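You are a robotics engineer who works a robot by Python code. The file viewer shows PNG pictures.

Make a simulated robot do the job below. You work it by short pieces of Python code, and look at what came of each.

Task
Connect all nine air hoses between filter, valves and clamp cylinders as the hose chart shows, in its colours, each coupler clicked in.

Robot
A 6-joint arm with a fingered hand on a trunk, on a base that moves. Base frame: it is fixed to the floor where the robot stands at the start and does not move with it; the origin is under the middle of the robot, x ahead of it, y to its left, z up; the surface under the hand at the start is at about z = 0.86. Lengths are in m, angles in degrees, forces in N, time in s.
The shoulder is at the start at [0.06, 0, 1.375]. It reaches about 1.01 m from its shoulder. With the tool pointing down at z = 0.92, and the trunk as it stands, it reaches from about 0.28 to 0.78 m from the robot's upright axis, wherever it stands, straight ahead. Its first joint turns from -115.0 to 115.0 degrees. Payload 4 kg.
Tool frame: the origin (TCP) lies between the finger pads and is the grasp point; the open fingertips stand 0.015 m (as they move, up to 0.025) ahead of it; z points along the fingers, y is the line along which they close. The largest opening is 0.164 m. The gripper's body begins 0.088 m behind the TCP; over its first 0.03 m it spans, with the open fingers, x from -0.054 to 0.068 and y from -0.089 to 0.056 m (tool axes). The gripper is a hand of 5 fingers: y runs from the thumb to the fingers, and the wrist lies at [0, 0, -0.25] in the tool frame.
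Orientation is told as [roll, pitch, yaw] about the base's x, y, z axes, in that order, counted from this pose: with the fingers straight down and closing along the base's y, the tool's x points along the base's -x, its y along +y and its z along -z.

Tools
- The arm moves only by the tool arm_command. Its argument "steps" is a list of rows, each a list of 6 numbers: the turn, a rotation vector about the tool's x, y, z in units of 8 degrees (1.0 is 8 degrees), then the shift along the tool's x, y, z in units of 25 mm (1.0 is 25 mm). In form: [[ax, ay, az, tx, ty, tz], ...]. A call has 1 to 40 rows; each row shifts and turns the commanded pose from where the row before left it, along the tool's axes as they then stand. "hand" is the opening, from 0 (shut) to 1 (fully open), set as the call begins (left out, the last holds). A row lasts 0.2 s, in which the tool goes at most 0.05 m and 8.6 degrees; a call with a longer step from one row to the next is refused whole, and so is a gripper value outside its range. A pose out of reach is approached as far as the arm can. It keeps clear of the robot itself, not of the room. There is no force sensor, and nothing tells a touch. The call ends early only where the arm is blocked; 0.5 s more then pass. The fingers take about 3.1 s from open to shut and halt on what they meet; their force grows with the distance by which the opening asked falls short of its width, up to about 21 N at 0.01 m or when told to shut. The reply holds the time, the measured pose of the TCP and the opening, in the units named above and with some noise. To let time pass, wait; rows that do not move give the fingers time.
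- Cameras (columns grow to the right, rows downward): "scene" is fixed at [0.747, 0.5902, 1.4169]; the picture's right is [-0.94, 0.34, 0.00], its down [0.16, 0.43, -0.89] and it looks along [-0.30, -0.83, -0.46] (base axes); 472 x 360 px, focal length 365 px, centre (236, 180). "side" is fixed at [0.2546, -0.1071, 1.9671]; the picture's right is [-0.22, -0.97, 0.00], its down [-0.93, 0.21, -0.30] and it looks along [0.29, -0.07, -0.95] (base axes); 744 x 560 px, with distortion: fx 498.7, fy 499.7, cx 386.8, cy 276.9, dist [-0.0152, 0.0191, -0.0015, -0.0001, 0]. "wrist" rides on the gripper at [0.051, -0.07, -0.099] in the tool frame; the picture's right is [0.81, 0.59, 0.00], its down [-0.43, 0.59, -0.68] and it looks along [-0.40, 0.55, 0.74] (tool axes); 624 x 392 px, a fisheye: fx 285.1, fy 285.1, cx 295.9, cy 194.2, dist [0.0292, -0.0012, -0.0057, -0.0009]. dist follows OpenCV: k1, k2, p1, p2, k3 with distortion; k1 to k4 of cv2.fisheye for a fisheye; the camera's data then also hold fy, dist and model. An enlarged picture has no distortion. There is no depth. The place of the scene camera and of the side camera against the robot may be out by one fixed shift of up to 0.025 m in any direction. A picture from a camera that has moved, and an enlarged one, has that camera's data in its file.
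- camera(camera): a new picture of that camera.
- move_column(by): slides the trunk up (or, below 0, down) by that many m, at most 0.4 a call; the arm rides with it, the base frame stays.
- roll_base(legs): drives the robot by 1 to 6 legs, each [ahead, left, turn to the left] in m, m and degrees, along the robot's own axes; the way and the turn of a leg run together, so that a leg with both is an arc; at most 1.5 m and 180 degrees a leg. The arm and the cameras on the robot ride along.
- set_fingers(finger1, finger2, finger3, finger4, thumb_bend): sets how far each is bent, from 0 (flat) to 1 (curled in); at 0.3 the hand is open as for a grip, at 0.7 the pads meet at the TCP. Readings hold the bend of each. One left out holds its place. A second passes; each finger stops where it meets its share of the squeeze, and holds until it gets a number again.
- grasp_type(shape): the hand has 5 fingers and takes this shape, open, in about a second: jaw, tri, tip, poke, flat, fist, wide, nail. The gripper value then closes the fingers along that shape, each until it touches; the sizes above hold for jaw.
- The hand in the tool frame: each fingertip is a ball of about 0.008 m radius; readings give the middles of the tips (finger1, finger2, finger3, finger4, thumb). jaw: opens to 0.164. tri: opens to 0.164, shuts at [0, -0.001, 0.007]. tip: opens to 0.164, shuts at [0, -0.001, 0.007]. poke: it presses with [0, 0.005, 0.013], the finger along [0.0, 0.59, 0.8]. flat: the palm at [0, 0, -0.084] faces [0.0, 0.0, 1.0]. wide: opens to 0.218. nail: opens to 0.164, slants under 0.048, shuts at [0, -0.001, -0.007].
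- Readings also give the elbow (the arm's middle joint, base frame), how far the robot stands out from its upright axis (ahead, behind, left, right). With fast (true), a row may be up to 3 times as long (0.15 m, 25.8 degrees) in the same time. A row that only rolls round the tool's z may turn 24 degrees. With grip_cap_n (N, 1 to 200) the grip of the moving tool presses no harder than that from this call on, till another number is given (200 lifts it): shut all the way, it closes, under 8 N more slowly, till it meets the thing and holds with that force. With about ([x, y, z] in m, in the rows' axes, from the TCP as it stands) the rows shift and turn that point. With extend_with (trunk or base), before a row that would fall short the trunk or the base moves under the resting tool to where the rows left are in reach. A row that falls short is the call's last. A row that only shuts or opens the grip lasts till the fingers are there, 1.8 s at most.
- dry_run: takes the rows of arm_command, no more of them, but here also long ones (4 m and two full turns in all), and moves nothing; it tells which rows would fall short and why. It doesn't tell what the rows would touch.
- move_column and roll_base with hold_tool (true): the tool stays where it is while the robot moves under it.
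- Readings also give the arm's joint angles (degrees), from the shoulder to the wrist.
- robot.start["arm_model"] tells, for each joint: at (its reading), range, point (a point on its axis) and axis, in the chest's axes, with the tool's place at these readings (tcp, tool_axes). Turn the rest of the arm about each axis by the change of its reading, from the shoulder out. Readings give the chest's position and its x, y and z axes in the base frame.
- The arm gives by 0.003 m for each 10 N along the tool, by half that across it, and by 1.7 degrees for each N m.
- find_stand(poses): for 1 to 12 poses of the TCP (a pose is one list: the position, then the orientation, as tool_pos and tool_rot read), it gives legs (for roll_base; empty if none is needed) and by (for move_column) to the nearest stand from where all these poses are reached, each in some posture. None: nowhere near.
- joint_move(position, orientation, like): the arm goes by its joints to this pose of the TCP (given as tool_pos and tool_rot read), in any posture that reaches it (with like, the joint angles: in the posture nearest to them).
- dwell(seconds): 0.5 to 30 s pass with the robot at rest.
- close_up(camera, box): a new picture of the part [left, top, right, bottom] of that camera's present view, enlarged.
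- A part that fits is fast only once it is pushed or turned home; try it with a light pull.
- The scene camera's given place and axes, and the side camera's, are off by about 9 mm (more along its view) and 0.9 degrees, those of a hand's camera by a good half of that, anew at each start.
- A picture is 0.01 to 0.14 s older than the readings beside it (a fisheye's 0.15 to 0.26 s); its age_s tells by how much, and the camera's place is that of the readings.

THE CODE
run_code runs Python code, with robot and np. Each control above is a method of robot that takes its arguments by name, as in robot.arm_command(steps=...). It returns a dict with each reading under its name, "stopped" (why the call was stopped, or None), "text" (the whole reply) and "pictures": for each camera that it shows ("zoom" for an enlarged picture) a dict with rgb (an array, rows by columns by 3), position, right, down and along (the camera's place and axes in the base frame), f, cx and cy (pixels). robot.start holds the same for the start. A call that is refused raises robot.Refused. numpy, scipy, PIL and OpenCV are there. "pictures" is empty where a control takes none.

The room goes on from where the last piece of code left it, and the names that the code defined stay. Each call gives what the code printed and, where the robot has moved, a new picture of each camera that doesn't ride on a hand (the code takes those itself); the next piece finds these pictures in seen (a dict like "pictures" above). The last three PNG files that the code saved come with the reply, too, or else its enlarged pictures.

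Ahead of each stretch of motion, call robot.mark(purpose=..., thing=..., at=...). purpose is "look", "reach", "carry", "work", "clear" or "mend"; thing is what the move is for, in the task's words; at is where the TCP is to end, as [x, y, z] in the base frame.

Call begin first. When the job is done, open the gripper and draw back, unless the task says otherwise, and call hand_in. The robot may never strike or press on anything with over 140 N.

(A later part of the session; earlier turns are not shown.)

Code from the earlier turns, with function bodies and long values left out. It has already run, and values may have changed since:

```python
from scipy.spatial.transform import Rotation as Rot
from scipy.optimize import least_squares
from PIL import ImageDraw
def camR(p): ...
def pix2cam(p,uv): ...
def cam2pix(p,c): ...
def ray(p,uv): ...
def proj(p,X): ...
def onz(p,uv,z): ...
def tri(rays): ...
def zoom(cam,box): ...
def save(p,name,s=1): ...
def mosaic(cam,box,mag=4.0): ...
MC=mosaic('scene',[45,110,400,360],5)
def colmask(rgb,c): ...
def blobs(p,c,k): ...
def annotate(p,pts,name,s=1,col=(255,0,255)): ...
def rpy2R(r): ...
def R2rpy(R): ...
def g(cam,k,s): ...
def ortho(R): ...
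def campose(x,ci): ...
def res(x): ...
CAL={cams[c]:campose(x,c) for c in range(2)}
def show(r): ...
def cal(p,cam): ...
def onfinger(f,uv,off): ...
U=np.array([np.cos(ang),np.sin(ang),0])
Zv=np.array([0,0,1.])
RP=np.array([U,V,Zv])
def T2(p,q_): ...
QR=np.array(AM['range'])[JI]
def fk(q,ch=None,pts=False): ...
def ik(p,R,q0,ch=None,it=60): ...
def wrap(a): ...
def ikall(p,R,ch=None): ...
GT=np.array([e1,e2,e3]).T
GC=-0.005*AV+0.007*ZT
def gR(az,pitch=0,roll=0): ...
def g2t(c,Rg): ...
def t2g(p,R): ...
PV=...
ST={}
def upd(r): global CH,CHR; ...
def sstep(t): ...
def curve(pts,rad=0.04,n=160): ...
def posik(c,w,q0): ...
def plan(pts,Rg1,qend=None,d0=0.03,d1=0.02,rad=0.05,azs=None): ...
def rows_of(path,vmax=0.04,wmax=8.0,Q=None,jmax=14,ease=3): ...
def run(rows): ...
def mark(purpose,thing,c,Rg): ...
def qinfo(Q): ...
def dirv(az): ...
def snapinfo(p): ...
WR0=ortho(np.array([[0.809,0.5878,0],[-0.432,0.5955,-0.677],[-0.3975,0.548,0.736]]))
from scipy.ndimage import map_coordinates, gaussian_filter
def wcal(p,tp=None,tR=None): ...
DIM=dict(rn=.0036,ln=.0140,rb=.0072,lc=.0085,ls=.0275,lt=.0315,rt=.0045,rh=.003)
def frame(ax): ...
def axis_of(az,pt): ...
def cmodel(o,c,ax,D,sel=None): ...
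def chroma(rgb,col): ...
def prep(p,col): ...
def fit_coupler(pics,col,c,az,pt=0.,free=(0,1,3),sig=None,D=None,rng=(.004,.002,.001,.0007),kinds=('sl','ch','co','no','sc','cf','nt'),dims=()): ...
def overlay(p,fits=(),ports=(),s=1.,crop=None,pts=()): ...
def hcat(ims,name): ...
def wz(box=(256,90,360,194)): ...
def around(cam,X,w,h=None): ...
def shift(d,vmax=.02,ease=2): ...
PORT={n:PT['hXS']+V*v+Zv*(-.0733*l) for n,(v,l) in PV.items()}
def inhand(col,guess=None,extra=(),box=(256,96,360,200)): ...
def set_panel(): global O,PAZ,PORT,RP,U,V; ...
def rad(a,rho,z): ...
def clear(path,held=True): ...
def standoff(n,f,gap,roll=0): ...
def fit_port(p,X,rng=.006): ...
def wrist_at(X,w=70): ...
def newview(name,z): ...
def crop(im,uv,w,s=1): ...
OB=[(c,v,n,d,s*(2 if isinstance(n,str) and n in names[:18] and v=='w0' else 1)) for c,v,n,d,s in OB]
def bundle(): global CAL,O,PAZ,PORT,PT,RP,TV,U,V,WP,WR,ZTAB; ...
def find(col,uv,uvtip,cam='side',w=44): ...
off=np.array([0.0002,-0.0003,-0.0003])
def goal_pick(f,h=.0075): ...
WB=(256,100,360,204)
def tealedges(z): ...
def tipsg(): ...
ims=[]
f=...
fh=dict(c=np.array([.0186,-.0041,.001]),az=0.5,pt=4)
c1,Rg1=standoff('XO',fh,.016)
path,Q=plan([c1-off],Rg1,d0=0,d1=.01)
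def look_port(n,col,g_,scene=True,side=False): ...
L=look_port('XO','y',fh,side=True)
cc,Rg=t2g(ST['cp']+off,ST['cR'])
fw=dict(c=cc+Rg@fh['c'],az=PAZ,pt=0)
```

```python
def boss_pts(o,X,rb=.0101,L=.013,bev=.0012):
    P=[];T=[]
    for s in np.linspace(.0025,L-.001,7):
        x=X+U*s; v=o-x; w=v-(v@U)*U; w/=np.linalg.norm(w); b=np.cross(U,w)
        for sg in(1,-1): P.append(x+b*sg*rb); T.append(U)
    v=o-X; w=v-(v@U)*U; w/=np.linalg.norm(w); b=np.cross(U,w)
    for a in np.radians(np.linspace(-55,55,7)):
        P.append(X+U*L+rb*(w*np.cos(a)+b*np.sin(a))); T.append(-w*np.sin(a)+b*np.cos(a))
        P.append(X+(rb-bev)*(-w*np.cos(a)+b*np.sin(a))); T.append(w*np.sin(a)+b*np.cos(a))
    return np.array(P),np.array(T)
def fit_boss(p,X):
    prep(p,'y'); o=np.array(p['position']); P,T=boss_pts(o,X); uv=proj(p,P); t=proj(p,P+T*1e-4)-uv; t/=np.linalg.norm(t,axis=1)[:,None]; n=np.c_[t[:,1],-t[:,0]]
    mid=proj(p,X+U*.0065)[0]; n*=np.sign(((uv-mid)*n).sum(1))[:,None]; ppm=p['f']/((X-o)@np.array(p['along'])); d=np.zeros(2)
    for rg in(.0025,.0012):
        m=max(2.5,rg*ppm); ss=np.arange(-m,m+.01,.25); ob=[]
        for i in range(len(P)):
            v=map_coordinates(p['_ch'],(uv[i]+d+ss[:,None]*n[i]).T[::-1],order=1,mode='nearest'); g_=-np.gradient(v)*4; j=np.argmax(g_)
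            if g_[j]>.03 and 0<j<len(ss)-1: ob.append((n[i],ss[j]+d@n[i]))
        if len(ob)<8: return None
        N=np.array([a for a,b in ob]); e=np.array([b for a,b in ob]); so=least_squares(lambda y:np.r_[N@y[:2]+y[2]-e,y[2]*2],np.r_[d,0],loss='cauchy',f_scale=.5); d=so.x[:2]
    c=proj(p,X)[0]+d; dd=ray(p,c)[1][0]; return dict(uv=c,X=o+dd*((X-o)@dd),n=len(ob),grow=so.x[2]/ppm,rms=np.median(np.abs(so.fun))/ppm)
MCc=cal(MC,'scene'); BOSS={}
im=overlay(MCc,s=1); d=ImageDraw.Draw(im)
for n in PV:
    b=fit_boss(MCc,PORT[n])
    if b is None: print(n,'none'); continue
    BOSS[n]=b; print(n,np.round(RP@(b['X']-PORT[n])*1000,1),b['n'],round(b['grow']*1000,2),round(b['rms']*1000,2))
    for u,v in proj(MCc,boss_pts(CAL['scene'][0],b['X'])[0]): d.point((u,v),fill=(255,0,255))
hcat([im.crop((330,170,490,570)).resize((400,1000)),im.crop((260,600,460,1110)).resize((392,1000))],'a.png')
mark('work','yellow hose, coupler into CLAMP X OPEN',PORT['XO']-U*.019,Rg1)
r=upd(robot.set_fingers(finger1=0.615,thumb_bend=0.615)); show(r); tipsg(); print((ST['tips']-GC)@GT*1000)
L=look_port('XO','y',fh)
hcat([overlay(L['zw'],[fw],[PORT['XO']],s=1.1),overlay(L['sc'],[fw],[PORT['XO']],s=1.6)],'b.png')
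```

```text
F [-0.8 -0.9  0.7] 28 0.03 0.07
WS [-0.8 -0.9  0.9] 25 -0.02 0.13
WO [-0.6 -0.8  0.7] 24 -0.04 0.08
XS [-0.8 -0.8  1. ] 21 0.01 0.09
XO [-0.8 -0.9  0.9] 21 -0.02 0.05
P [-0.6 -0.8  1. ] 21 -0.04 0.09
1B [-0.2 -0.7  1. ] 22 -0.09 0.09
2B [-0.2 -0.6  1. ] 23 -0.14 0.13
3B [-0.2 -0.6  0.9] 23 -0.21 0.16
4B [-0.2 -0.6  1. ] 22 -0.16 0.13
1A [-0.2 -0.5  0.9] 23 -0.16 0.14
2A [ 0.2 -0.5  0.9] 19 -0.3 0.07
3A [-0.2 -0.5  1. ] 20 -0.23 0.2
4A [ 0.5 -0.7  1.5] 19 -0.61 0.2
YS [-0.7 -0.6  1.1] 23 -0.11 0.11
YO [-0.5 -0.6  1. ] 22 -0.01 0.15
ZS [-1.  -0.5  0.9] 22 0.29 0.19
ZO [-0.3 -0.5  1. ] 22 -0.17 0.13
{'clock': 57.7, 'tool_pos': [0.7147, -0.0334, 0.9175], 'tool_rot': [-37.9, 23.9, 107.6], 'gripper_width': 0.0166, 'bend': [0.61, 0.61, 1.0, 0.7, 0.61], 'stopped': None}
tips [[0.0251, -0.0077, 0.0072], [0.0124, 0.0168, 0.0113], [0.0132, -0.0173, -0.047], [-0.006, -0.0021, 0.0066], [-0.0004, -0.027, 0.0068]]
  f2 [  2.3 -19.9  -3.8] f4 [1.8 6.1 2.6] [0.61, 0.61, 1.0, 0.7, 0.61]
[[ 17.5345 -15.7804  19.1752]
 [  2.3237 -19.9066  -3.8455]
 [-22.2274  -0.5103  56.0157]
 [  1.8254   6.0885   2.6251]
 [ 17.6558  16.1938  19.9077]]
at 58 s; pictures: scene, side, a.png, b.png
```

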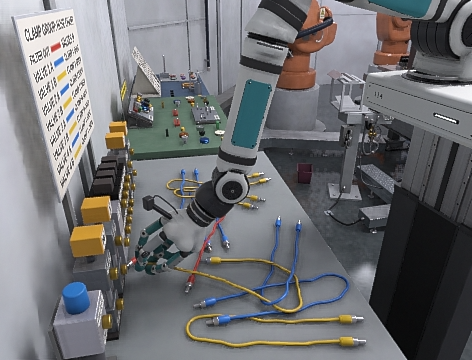

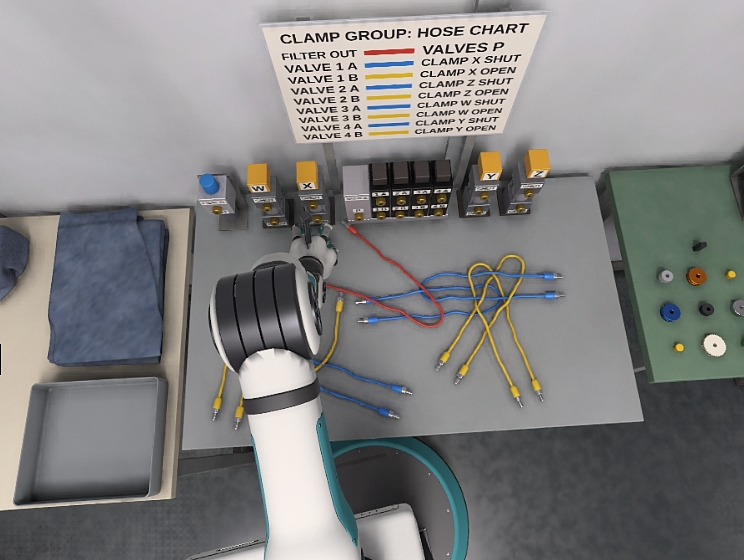

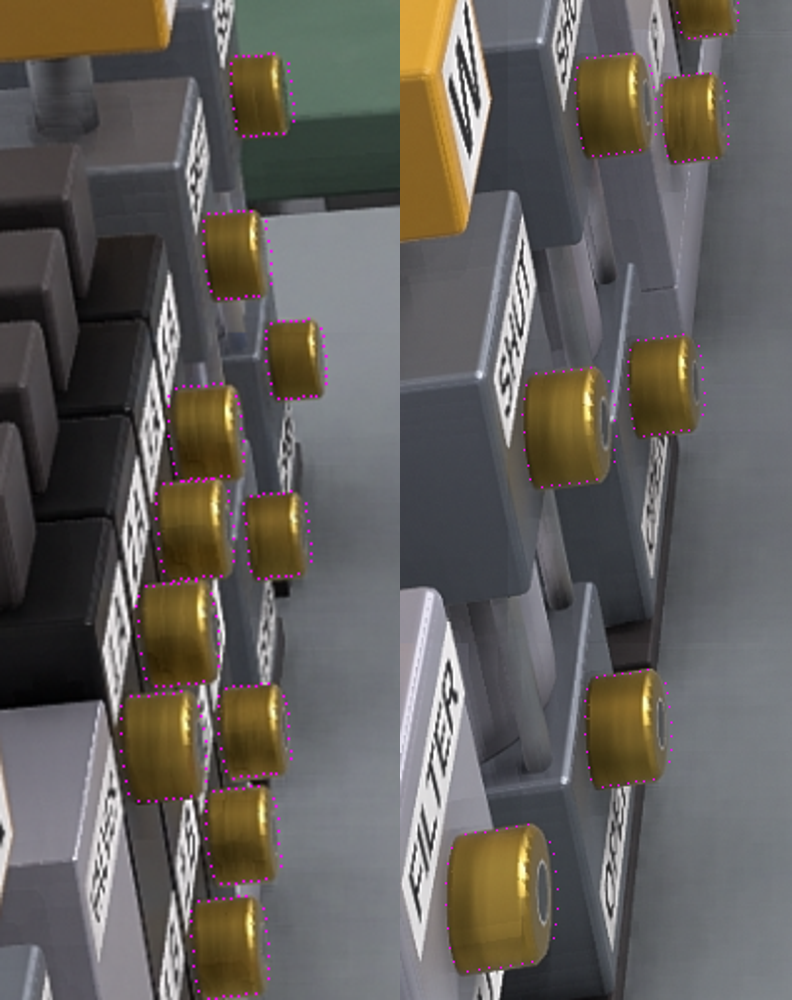

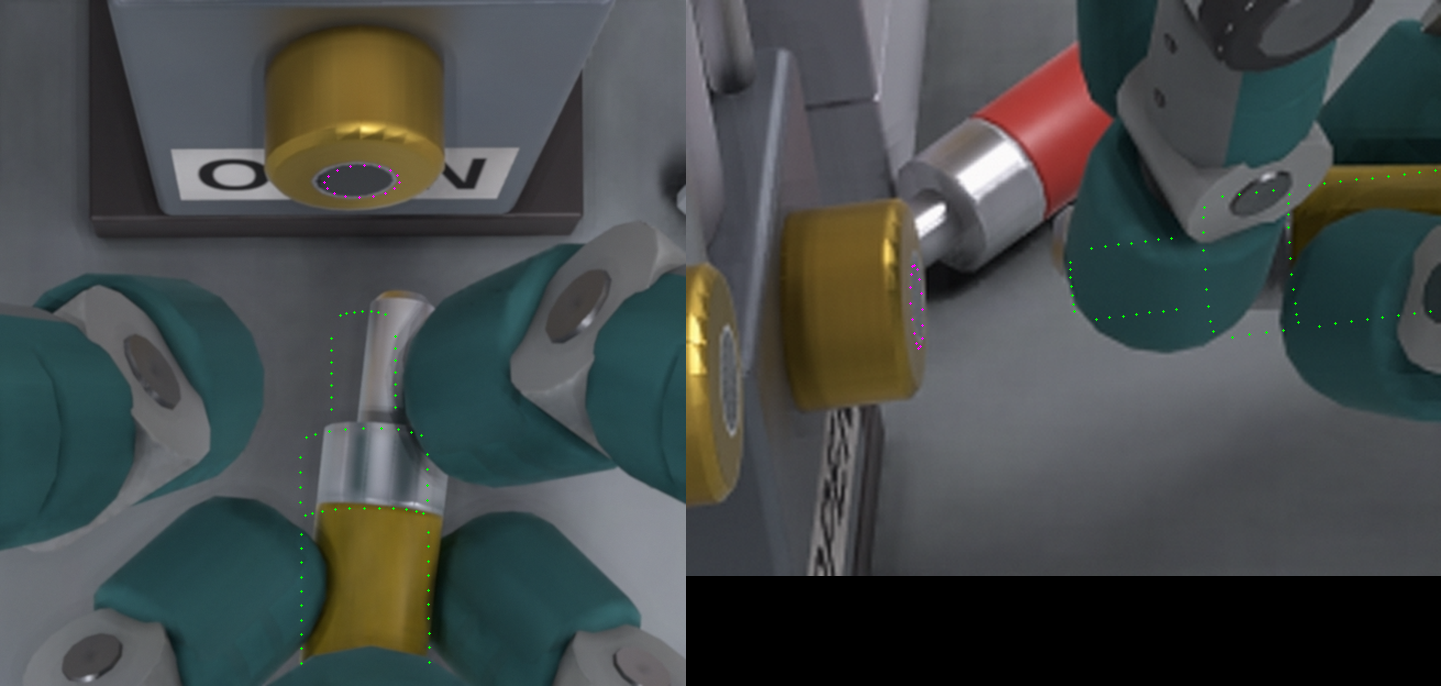

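```python
OB=[o for o in OB if not(o[0]=='scene' and isinstance(o[2],str) and o[2][0]=='h')]
for n,b in BOSS.items():
    if n in('4A','2A'): continue
    OB.append(('scene',None,'h'+n,pix2cam(MCc,proj(MCc,b['X']+U*.0007))[0],.0003))
fp=fit_port(L['zw'],PORT['XO']); print(RP@(fp['X']-PORT['XO']),fp['r'],fp['score'])
newview('w3',L['z']); OB.append(('wrist','w3','hXO',pix2cam(L['z'],fp['uv'])[0],.001)); bundle()
def rel_fit(L,n,col,g_,use=('zw','sc'),rng=(.004,.002,.001,.0007),sig=(.004,.004,.003,6,6)):
    cc,Rg=t2g(ST['cp']+off,ST['cR']); zw=wcal(L['z'],ST['cp']+off,ST['cR']); fp=fit_port(zw,PORT[n]); d=PORT[n]-fp['X']
    if fp['score']>.08 and abs(fp['r']-.0042)<.0005: zw['position']=zw['position']+d
    else: print('port not found',fp); d=np.zeros(3)
    L['zw']=zw; L['fp']=fp; L['d']=d
    if 'sc' in L: L['sc']=cal(L['sc'],'scene')
    if 'sd' in L: L['sd']=cal(L['sd'],'side')
    ax=Rg@axis_of(g_['az'],g_['pt']); f=fit_coupler([L[k] for k in use if k in L],col,cc+d+Rg@g_['c'],np.degrees(np.arctan2(ax[1],ax[0])),np.degrees(np.arcsin(ax[2])),free=(0,1,2,3,4),sig=sig,rng=rng)
    ax=axis_of(f['az'],f['pt']); tip=f['c']+ax*DIM['ln']; a=Rg.T@ax
    f['g']=dict(c=Rg.T@(f['c']-cc-d),az=np.degrees(np.arctan2(a[1],a[0])),pt=np.degrees(np.arcsin(a[2]))); f['tip']=RP@(tip-PORT[n])
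    print('cam shift',np.round(RP@d*1000,1),'| tip u,v,z',np.round(f['tip']*1000,1),'yaw %.1f pitch %.1f'%(f['az']-PAZ,f['pt']),'sd',np.round(f['sd'],2),f['n'],round(f['inl'],2),'| in hand',np.round(f['g']['c']*1000,1),'%.1f %.1f'%(f['g']['az'],f['g']['pt']))
    return f
def show_rel(L,n,f,name='a.png'):
    hcat([overlay(L['zw'],[f],[PORT[n]],s=1.)]+([overlay(L['sc'],[f],[PORT[n]],s=1.6)] if 'sc' in L else [])+([overlay(L['sd'],[f],[PORT[n]],s=.8)] if 'sd' in L else []),name)
fh=dict(c=np.array([.0186,-.007,.002]),az=-4,pt=4)
f=rel_fit(L,'XO','y',fh); show_rel(L,'XO',f)
```

```text
[0.0002 0.0009 0.    ] 0.004258453803978025 0.19236109
[[ 0.004   0.0114  0.012  -0.0023 -0.0058  0.0005]
 [ 0.0147  0.0133  0.0141 -0.0048  0.0034 -0.0142]
 [-0.0085  0.0018  0.0034 -0.0005 -0.0024 -0.0036]] 
wrist sd [0.0008 0.0009 0.0011 0.0025 0.0023 0.0023] ZTAB 0.861 0.0013 rms 0.41 PAZ -9.53 O [ 0.7627 -0.0454  0.9836] gap 0.0748 v [ 0.2098  0.0999  0.     -0.0979 -0.1498 -0.1948 -0.2397 -0.2847 -0.3796 -0.4795]
worst [('scene', 'w0', 'tip', 1.8), ('scene', None, 'h1A', 1.7), ('scene', None, 'hZS', 1.6), ('scene', 'w0', 'tip', 1.5), ('scene', 'w0', 'r1', 1.4), ('scene', None, 'h3A', 1.3)]
cam shift [-0.  -0.5  0. ] | tip u,v,z [-15.5  -5.1   3.2] yaw -5.8 pitch 7.3 sd [0.05 0.05 0.16 0.17 0.48] [41, 10] 0.95 | in hand [19.3 -6.9  2.9] -5.3 11.3
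at 58 s; pictures: a.png
```

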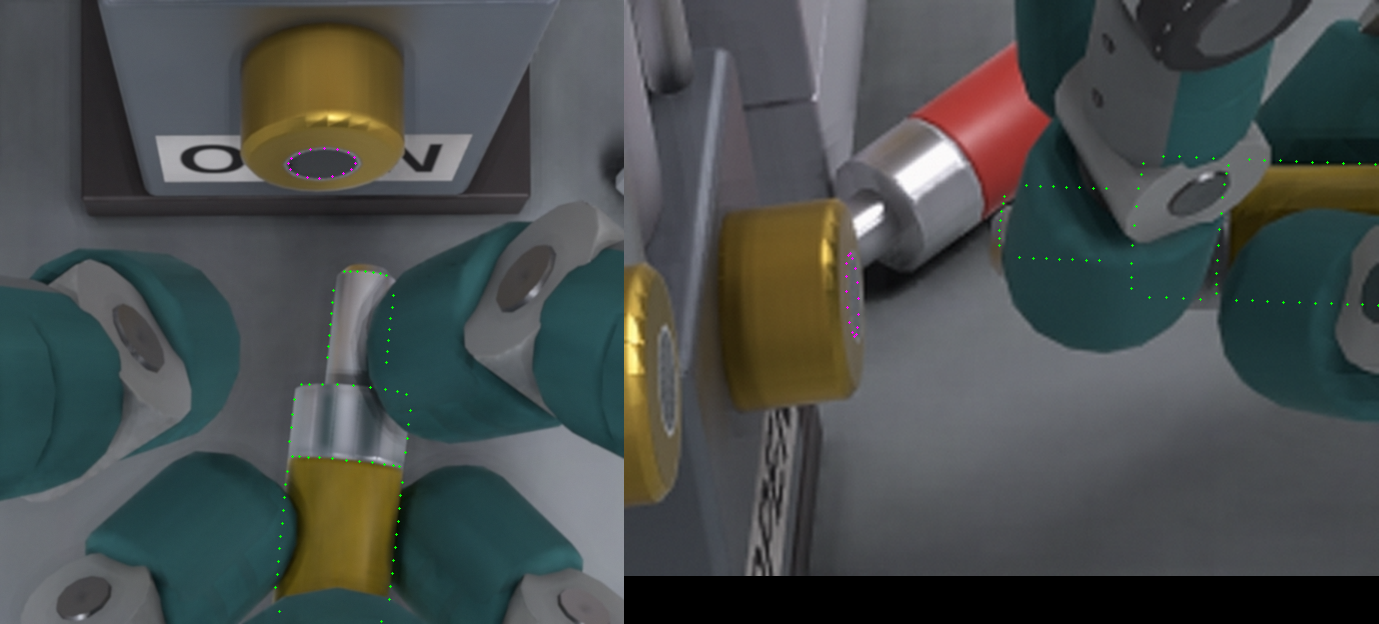

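```python
import inspect
def fit_coupler(pics,col,c,az,pt=0.,free=(0,1,3),sig=None,rng=(.004,.002,.001,.0007),kinds=('sl','ch','co','no','sc','cf','nt'),slide=None,manual=()):
    D=DIM; x=np.r_[c,az,pt,0.]; xp=x.copy(); sig=np.r_[[.02,.02,.02,20,20] if sig is None else sig,slide or 1]; free=list(free)+([5] if slide else []); sc=np.array([1e-3]*3+[1,1,1e-3])
    for p in pics: prep(p,col)
    def cam(k,z):
        p=pics[k]
        if k or not slide: return p
        q={a:b for a,b in p.items()}; d=z[:3]-p['position']; q['position']=p['position']+d/np.linalg.norm(d)*z[5]; return q
    for it,rg in enumerate(rng):
        obs=[]
        for kk in range(len(pics)):
            p=cam(kk,x); o=np.array(p['position']); P,T,K=cmodel(o,x[:3],axis_of(x[3],x[4]),D); uv=proj(p,P); t=proj(p,P+T/np.linalg.norm(T,axis=1)[:,None]*1e-4)-uv; t/=np.linalg.norm(t,axis=1)[:,None]; n=np.c_[t[:,1],-t[:,0]]
            mid=proj(p,x[:3]-axis_of(x[3],x[4])*.018)[0]; ppm=p['f']/((x[:3]-o)@np.array(p['along'])); m=max(2.5,rg*ppm); ss=np.arange(-m-1,m+1.01,.5); H,W=p['rgb'].shape[:2]; ob=[]
            for i,k in enumerate(K):
                if k not in kinds or (rg>.003 and k not in('sl','ch','sc')): continue
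                ni=n[i]*np.sign(n[i]@(uv[i]-mid)) if k in('sl','ch','sc') else n[i]
                line=uv[i]+ss[:,None]*ni
                if line.min()<2 or line[:,0].max()>W-3 or line[:,1].max()>H-3: continue
                if map_coordinates(p['_teal'],uv[i][::-1,None],order=1)[0]>.3: continue
                im=p['_ch'] if k in('sl','ch','sc') else p['_g']
                v=np.mean([map_coordinates(im,(line+t[i]*a).T[::-1],order=1) for a in(-1.5,0,1.5)],0); g_=np.gradient(v)*2
                g_=-g_ if k in('sl','ch','sc') else np.abs(g_); gw=g_*np.exp(-.5*(ss/(m*1.0))**2); j=int(np.argmax(gw[2:-2]))+2
                if g_[j]<(.03 if k in('sl','ch','sc') else .015) or g_[j]<g_[j-1] or g_[j]<g_[j+1]: continue
                dn=g_[j-1]-2*g_[j]+g_[j+1]; s_=ss[j]+(.25*(g_[j-1]-g_[j+1])/dn if dn<0 else 0); e=uv[i]+ni*s_
                if map_coordinates(p['_teal'],(e+np.array([-3,0,3])[:,None]*ni).T[::-1],order=1).max()>.3: continue
                ob.append((i,e,ni,(max(.5,.00012*ppm))*(1 if k in('sl','sc') else 3 if k in('nt','ch') else 1.5)))
            obs.append(ob)
        def res(y):
            z=x.copy(); z[free]=y*sc[free]; r=[((z-xp)/sig)[free]]
            for kk,ob in enumerate(obs):
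                if not ob: continue
                p=cam(kk,z); uv=proj(p,cmodel(np.array(p['position']),z[:3],axis_of(z[3],z[4]),D)[0]); r.append([((uv[i]-e)@n_)/s for i,e,n_,s in ob])
            for kk,s_,uv in manual: r+=[(proj(cam(kk,z),z[:3]+axis_of(z[3],z[4])*s_)[0]-uv)*np.array([.1,.35])]*6
            return np.concatenate(r)
        so=least_squares(res,(x/sc)[free],loss='cauchy' if it>0 else 'soft_l1',f_scale=2 if it<2 else 1.3); x[free]=so.x*sc[free]
    sd=np.sqrt(np.diag(np.linalg.pinv(so.jac.T@so.jac)))
    return dict(c=x[:3],az=x[3],pt=x[4],slide=x[5],sd=sd,n=[len(o) for o in obs],inl=float(np.mean(np.abs(so.fun)<2)),obs=obs)
def rel_fit(L,n,col,g_,use=('zw','sc'),rng=(.004,.002,.001,.0007),sig=(.004,.004,.003,6,6),manual=()):
    cc,Rg=t2g(ST['cp']+off,ST['cR']); zw=wcal(L['z'],ST['cp']+off,ST['cR']); fp=fit_port(zw,PORT[n]); d=PORT[n]-fp['X']
    if fp['score']>.08 and abs(fp['r']-.0042)<.0005: zw['position']=zw['position']+d
    else: print('port not found',fp['score'],fp['r']); d=L.get('d',np.zeros(3)); zw['position']=zw['position']+d
    L['zw']=zw; L['fp']=fp; L['d']=d
    ax=Rg@axis_of(g_['az'],g_['pt']); f=fit_coupler([L[k] for k in use if k in L],col,cc+d+Rg@g_['c'],np.degrees(np.arctan2(ax[1],ax[0])),np.degrees(np.arcsin(ax[2])),free=(0,1,2,3,4),sig=sig,rng=rng,slide=.0025,manual=manual)
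    ax=axis_of(f['az'],f['pt']); tip=f['c']+ax*DIM['ln']; a=Rg.T@ax
    f['g']=dict(c=Rg.T@(f['c']-cc-d),az=np.degrees(np.arctan2(a[1],a[0])),pt=np.degrees(np.arcsin(a[2]))); f['tip']=RP@(tip-PORT[n])
    print('cam shift',np.round(RP@d*1000,1),'slide %.1f'%(f['slide']*1000),'| tip u,v,z',np.round(f['tip']*1000,1),'yaw %.1f pitch %.1f'%(f['az']-PAZ,f['pt']),'sd',np.round(f['sd'],2),f['n'],round(f['inl'],2),'| in hand',np.round(f['g']['c']*1000,1),'%.1f %.1f'%(f['g']['az'],f['g']['pt']))
    return f
f=rel_fit(L,'XO','y',dict(c=np.array([.0195,-.007,.002]),az=-5,pt=7),manual=[(1,.0145,np.array([993-624,238])/1.6),(1,-.009,np.array([1222-624,237.5])/1.6)]); show_rel(L,'XO',f)
```

```text
cam shift [-0.  -0.5  0. ] slide 3.4 | tip u,v,z [-15.5  -5.4   0.7] yaw -6.7 pitch 2.7 sd [0.05 0.05 0.15 0.26 0.5  0.9 ] [37, 11] 0.99 | in hand [19.3 -7.   1.4] -6.2 6.7
at 58 s; pictures: a.png
```

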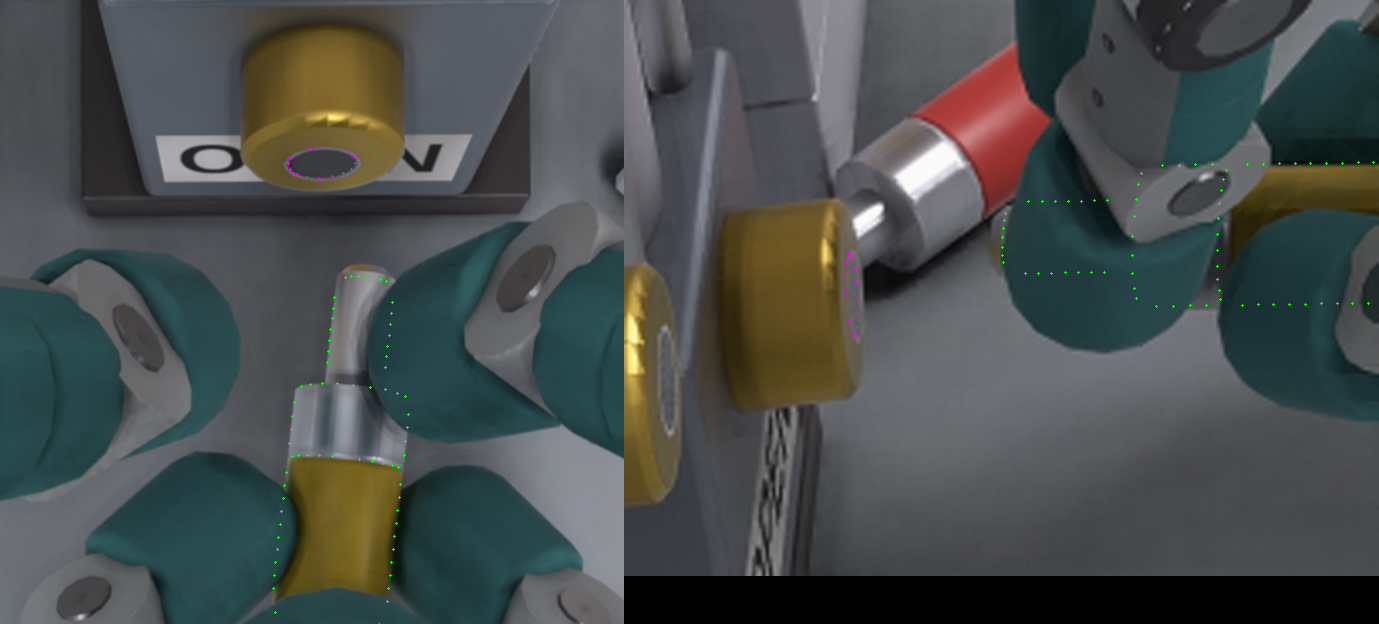

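```python
DIM['ln']=.0148
def align_pose(n,f,L,gap,roll=0,kang=1.):
    """commanded pinch pose that puts the nose tip gap before the hole, square to it"""
    cc,Rg=t2g(ST['cp'],ST['cR']); ax=axis_of(f['az'],f['pt']); tip=f['c']+ax*DIM['ln']; tipc=tip-L['d']-off
    w=np.cross(ax,U); dR=Rot.from_rotvec(U*np.radians(roll)).as_matrix()@Rot.from_rotvec(w*kang).as_matrix()
    goal=tipc+(PORT[n]-U*gap-tip); return goal+dR@(cc-tipc),dR@Rg
c1,Rg1=align_pose('XO',f,L,.004,roll=15)
path,Q=plan([c1-U*.005,c1],Rg1,d0=0,d1=.003,rad=.005); qinfo(Q)
r=run(rows_of(path,Q=Q,vmax=.005,wmax=3,ease=2)); tipsg()
L=look_port('XO','y',f['g']); f=rel_fit(L,'XO','y',f['g'],rng=(.002,.001,.0007)); show_rel(L,'XO',f)
```

```text
q min [  1.  67.  96. -31. -30. 139.] max [  9.  68.  98.  13. -29. 178.] end [  9.  68.  96. -31. -30. 178.] ok False
t 60.2 pinch [ 0.724  -0.0331  0.9091] err(mm,g-frame) [-1.1  0.5 -2.2] rot [-1.97 -0.28 -0.77] q [  7.6  67.3  96.4 -25.1 -29.5 172.2]
  f2 [  2.3 -19.9  -3.8] f4 [1.8 6.1 2.6] [0.61, 0.61, 1.0, 0.71, 0.61]
cam shift [-2.6 -0.9 -1.1] slide 3.4 | tip u,v,z [-6.7 -0.5  0.6] yaw 2.1 pitch 7.1 sd [0.07 0.05 0.09 0.23 0.55 0.72] [31, 18] 1.0 | in hand [19.2 -7.7  1.5] -2.3 13.0
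at 60 s; pictures: scene, side, a.png
```

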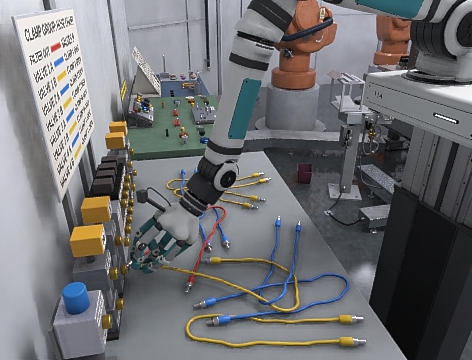

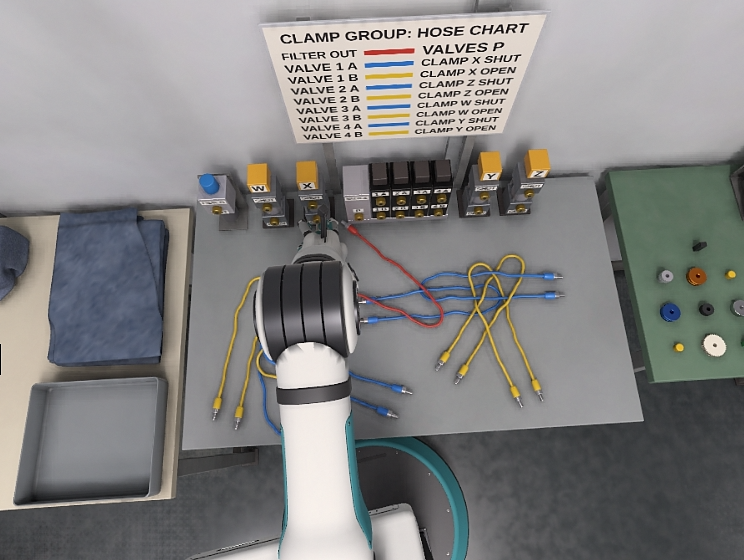

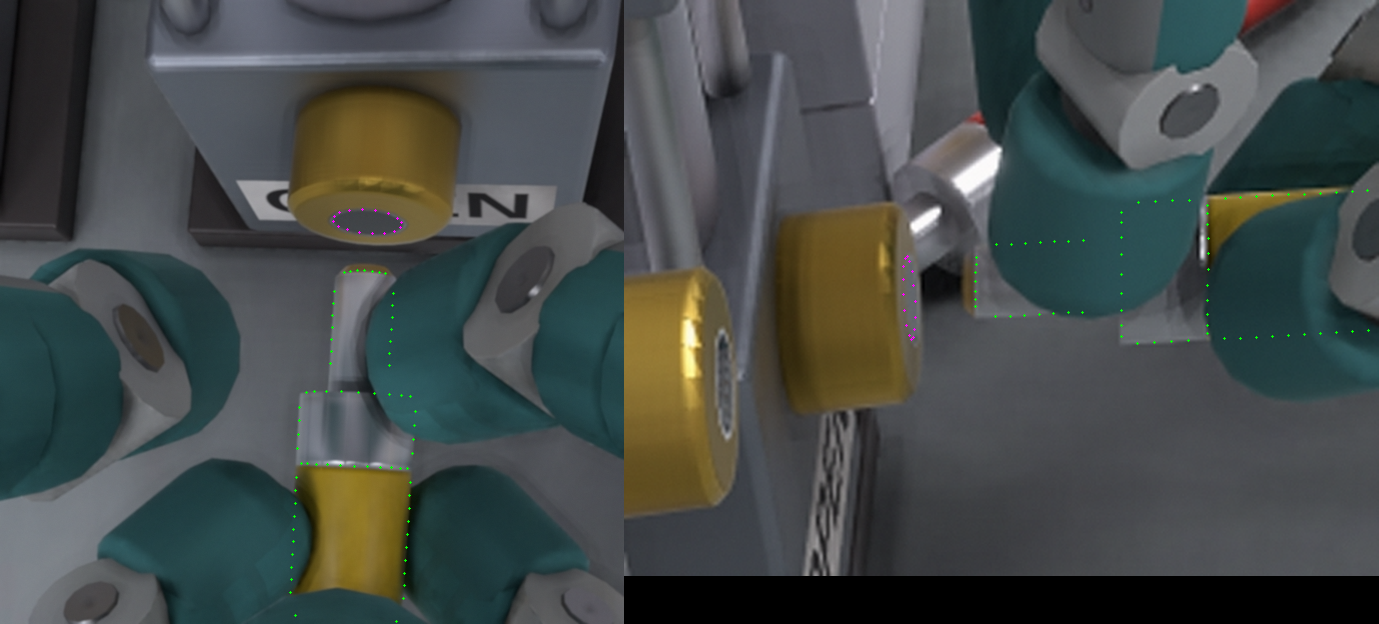

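```python
def tie_scene(L,n):
    p=cal(L['sc'],'scene'); b=fit_boss(p,PORT[n])
    if b is not None and b['n']>=14 and abs(b['grow'])<.0004:
        d=PORT[n]-(b['X']+U*.0007); p['position']=p['position']+d; print('scene tie',np.round(RP@d*1000,1),b['n'],round(b['grow']*1000,2)); SCT[n]=d
    else: print('scene tie failed',b and (b['n'],b['grow'])); p['position']=p['position']+SCT.get(n,np.zeros(3))
    L['sc']=p
SCT={}
tie_scene(L,'XO'); f=rel_fit(L,'XO','y',f['g'],rng=(.002,.001,.0007))
def go(path,Q,**k):
    assert np.all(Q>QR[:,0]+1) and np.all(Q<QR[:,1]-1),(Q.min(0),Q.max(0))
    return run(rows_of(path,Q=Q,**k))
cmd_old=(ST['cp'].copy(),ST['cR'].copy())
ST['cp']=ST['cp']+L['d']; ST['cR']=ortho(camR(L['z'])).T@WR0; L['d']=np.zeros(3); L['z']['cp']=ST['cp']
f=rel_fit(L,'XO','y',f['g'],rng=(.002,.001,.0007))
c1,Rg1=align_pose('XO',f,L,.004,roll=-4,kang=.3)
path,Q=plan([c1],Rg1,d0=0,d1=0); qinfo(Q)
r=go(path,Q,vmax=.005,wmax=3,ease=2); tipsg()
L=look_port('XO','y',f['g']); tie_scene(L,'XO'); f=rel_fit(L,'XO','y',f['g'],rng=(.002,.001,.0007)); show_rel(L,'XO',f)
```

```text
scene tie [ 0.3 -0.   0.2] 20 0.08
cam shift [-2.6 -0.9 -1.1] slide 3.6 | tip u,v,z [-6.7 -0.6  0.7] yaw 2.0 pitch 6.9 sd [0.09 0.05 0.09 0.25 0.59 0.92] [37, 15] 0.95 | in hand [19.1 -7.6  1.6] -2.5 12.8
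cam shift [-0.2  0.8  0.1] slide 2.6 | tip u,v,z [-7.  -0.5  0.8] yaw 1.7 pitch 6.4 sd [0.08 0.05 0.09 0.25 0.59 0.82] [35, 13] 0.87 | in hand [19.  -7.6  1.5] -2.6 12.1
q min [  6.  67.  96. -26. -30. 166.] max [  8.  67.  96. -19. -24. 172.] end [  6.  67.  96. -19. -24. 166.] ok False
Traceback (most recent call last):
  File "code41", line 18, in <module>
    r=go(path,Q,vmax=.005,wmax=3,ease=2); tipsg()
  File "code41", line 11, in go
    assert np.all(Q>QR[:,0]+1) and np.all(Q<QR[:,1]-1),(Q.min(0),Q.max(0))
           ^^^^^^^^^^^^^^^^^^^^^^^^^^^^^^^^^^^^^^^^^^^
AssertionError: (array([  6.1686,  66.6906,  95.5626, -25.5694, -29.6155, 166.4302]), array([  7.958 ,  67.47  ,  96.4517, -19.1956, -24.4535, 172.3102]))
at 60 s; pictures: none, as the robot has not moved
```

```python
def go(path,Q,**k):
    lo=np.minimum(QR[:,0]+2,Q[0]-.1); hi=np.maximum(QR[:,1]-2,Q[0]+.1)
    assert np.all(Q>lo) and np.all(Q<hi),(Q.min(0),Q.max(0))
    return run(rows_of(path,Q=Q,**k))
r=go(path,Q,vmax=.005,wmax=3,ease=2); tipsg()
L=look_port('XO','y',f['g']); tie_scene(L,'XO'); f=rel_fit(L,'XO','y',f['g'],rng=(.002,.001,.0007)); show_rel(L,'XO',f)
```

```text
t 61.4 pinch [ 0.7265 -0.0329  0.9102] err(mm,g-frame) [0.8 1.4 0.1] rot [-0.03 -0.17 -0.23] q [  5.7  66.5  95.6 -18.1 -24.5 165.9]
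  f2 [  2.3 -19.9  -3.8] f4 [1.8 6.1 2.6] [0.61, 0.61, 1.0, 0.71, 0.61]
scene tie [0.3 0.1 0.1] 21 0.07
cam shift [0.3 0.7 0.2] slide 1.9 | tip u,v,z [-3.5  0.  -0. ] yaw 1.7 pitch 5.7 sd [0.07 0.05 0.12 0.2  0.66 0.61] [41, 14] 0.98 | in hand [19.1 -7.7  1. ] -2.2 13.3
at 62 s; pictures: scene, side, a.png
```

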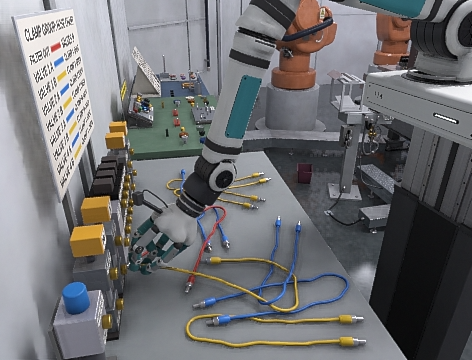

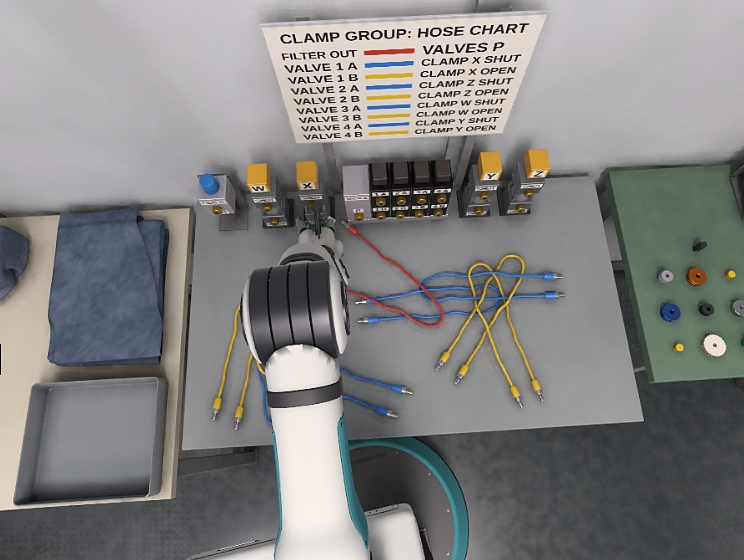

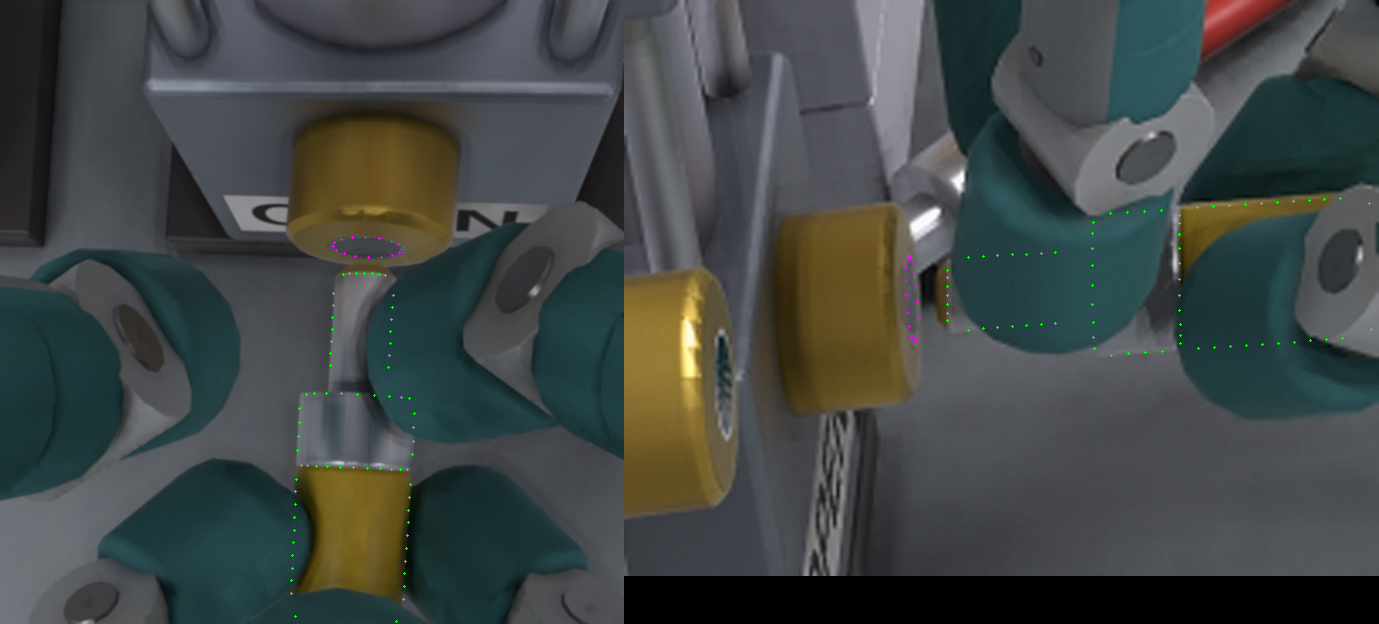

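```python
r=shift(U*.009+Zv*.0003,vmax=.003); tipsg()
L0=L; L=look_port('XO','y',f['g']); L['d']=L0['d']; L['sc']=cal(L['sc'],'scene'); L['sc']['position']=L['sc']['position']+SCT['XO']
f=rel_fit(L,'XO','y',f['g'],rng=(.004,.002,.001,.0007)); show_rel(L,'XO',f)
```

```text
t 63.1 pinch [ 0.7348 -0.0334  0.9099] err(mm,g-frame) [ 0.2  2.4 -0.7] rot [-0.15 -0.13 -0.28] q [  5.8  67.1  93.8 -19.1 -23.3 166.9]
  f2 [  2.  -19.   -5.4] f4 [0.6 6.5 2. ] [0.61, 0.61, 1.0, 0.71, 0.61]
port not found -0.0073884707 0.003231707030446921
cam shift [0.3 0.7 0.2] slide 1.2 | tip u,v,z [4.  0.  2.4] yaw 1.7 pitch 5.2 sd [0.1  0.05 0.24 0.23 1.09 0.73] [39, 1] 0.98 | in hand [17.4 -7.2  3. ] -2.3 12.9
at 63 s; pictures: scene, side, a.png
```

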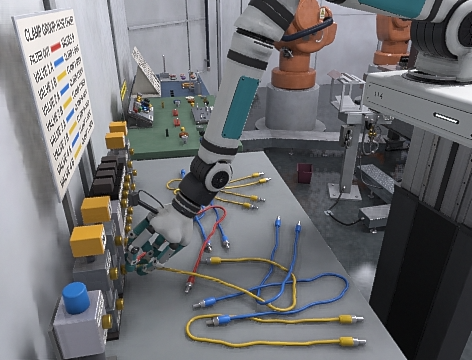

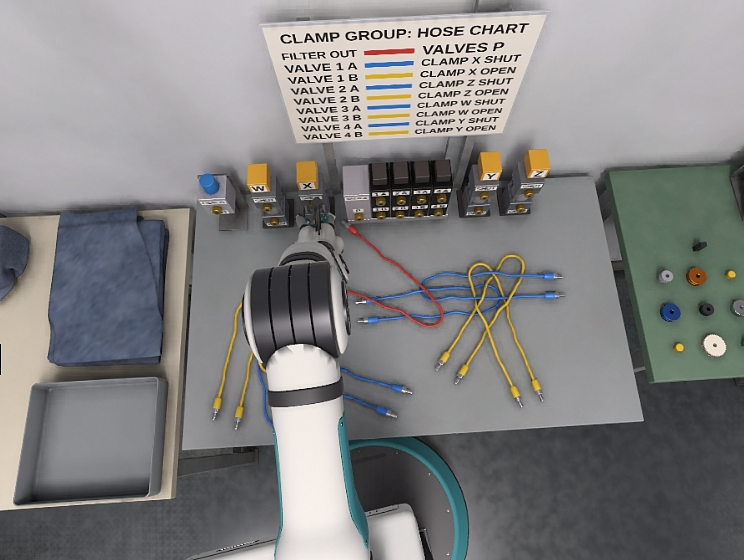

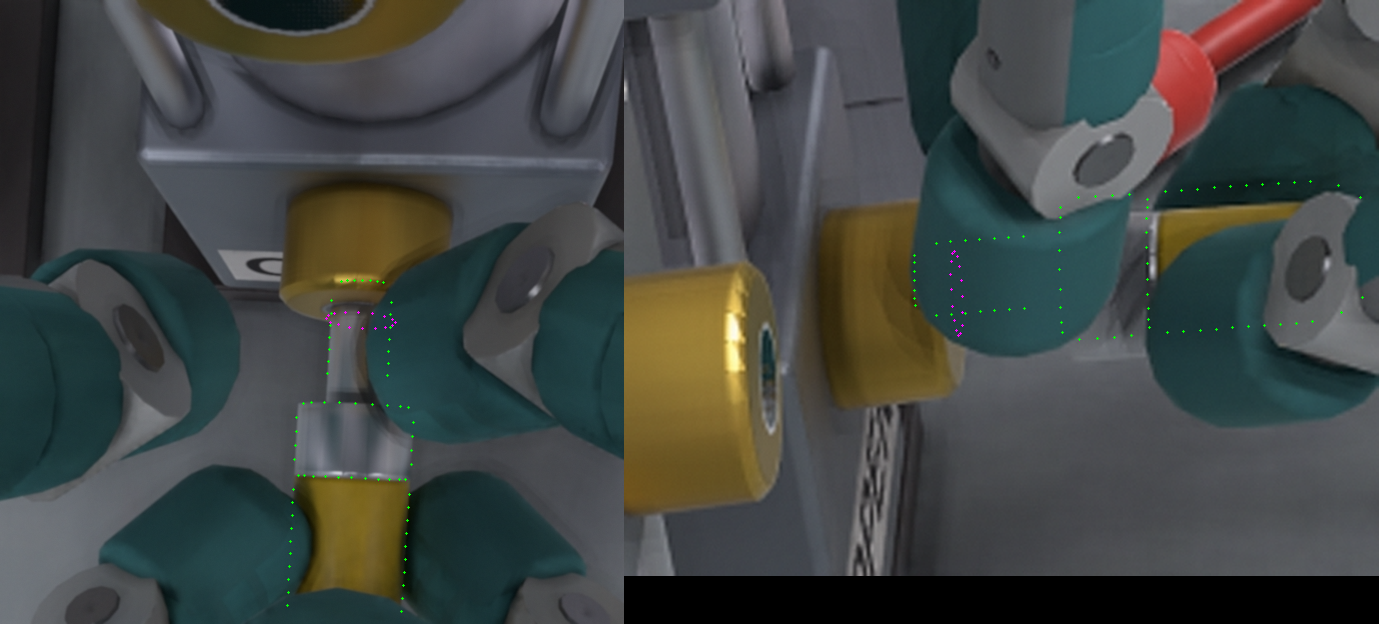

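```python
def peek(n,name='a.png',g_=None):
    z=wz((250,70,370,200)); sc=around('scene',PORT[n]-U*.018,min(60,365*.085/np.linalg.norm(PORT[n]-CAL['scene'][0])))
    return z,sc,[overlay(z),overlay(sc,s=1.5)]
r=shift(U*.006+Zv*.0018,vmax=.002); tipsg(); z,sc,i1=peek('XO')
hcat(i1,'a.png')
```

```text
t 64.6 pinch [ 0.7412 -0.0359  0.9133] err(mm,g-frame) [0.6 1.1 1.2] rot [-0.08 -0.07 -0.17] q [  5.9  67.1  92.8 -20.  -22.3 167.9]
  f2 [  2.6 -19.5  -6. ] f4 [-0.2  5.8  0.7] [0.61, 0.61, 1.0, 0.71, 0.61]
at 65 s; pictures: scene, side, a.png
```

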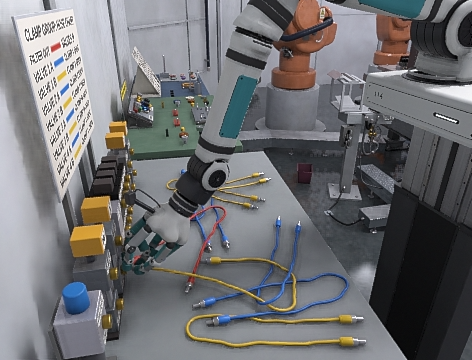

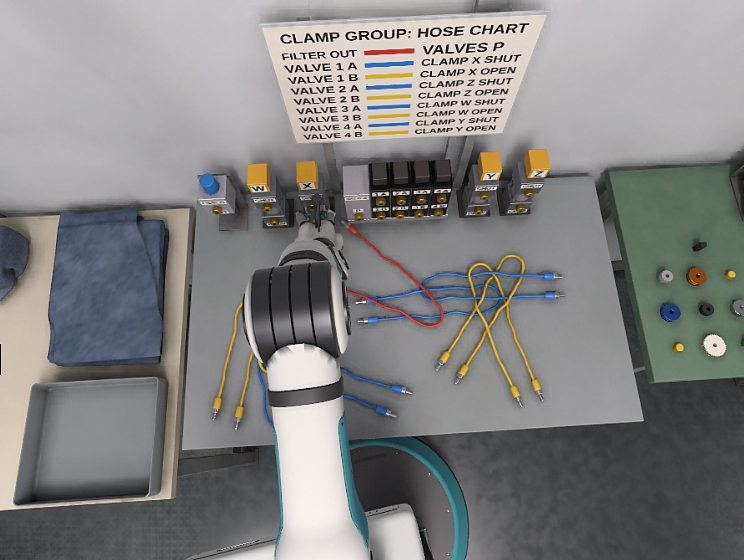

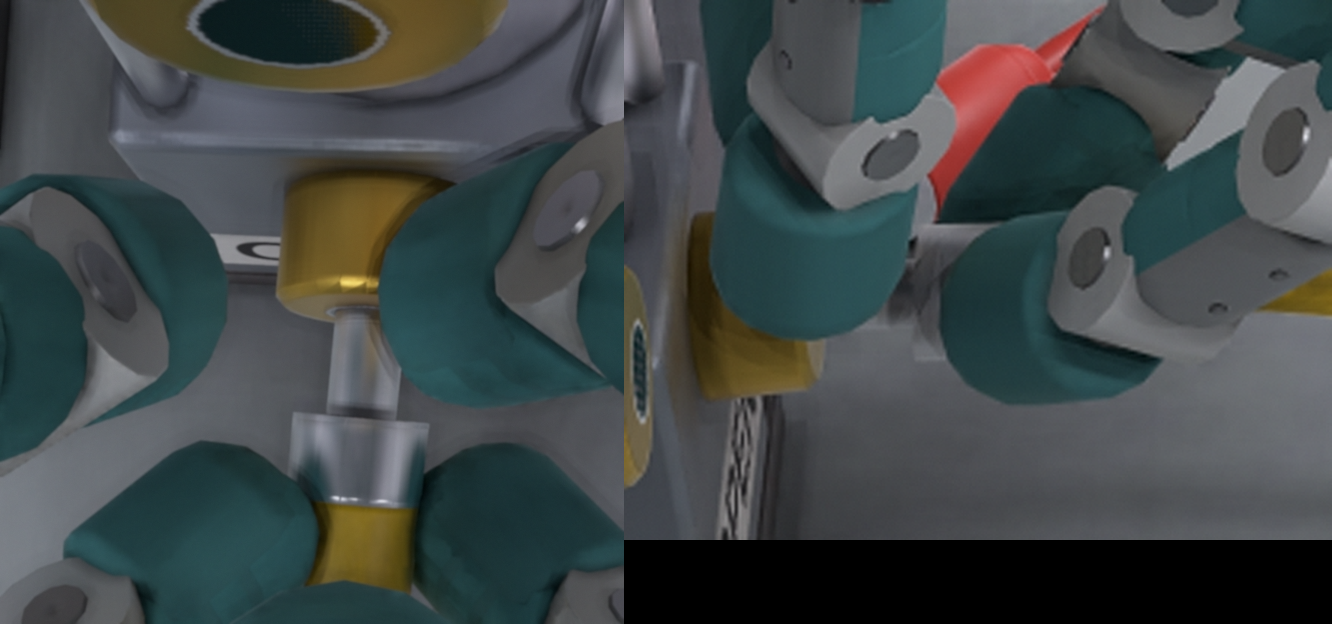

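```python
r=upd(robot.set_fingers(finger2=0.605,finger4=0.665)); tipsg(); z,sc,i1=peek('XO')
hcat(i1,'a.png')
```

```text
f2 [ -0.8 -33.8  -7. ] f4 [-0.  16.1 -1.2] [0.61, 0.55, 1.0, 0.66, 0.61]
at 66 s; pictures: scene, side, a.png
```

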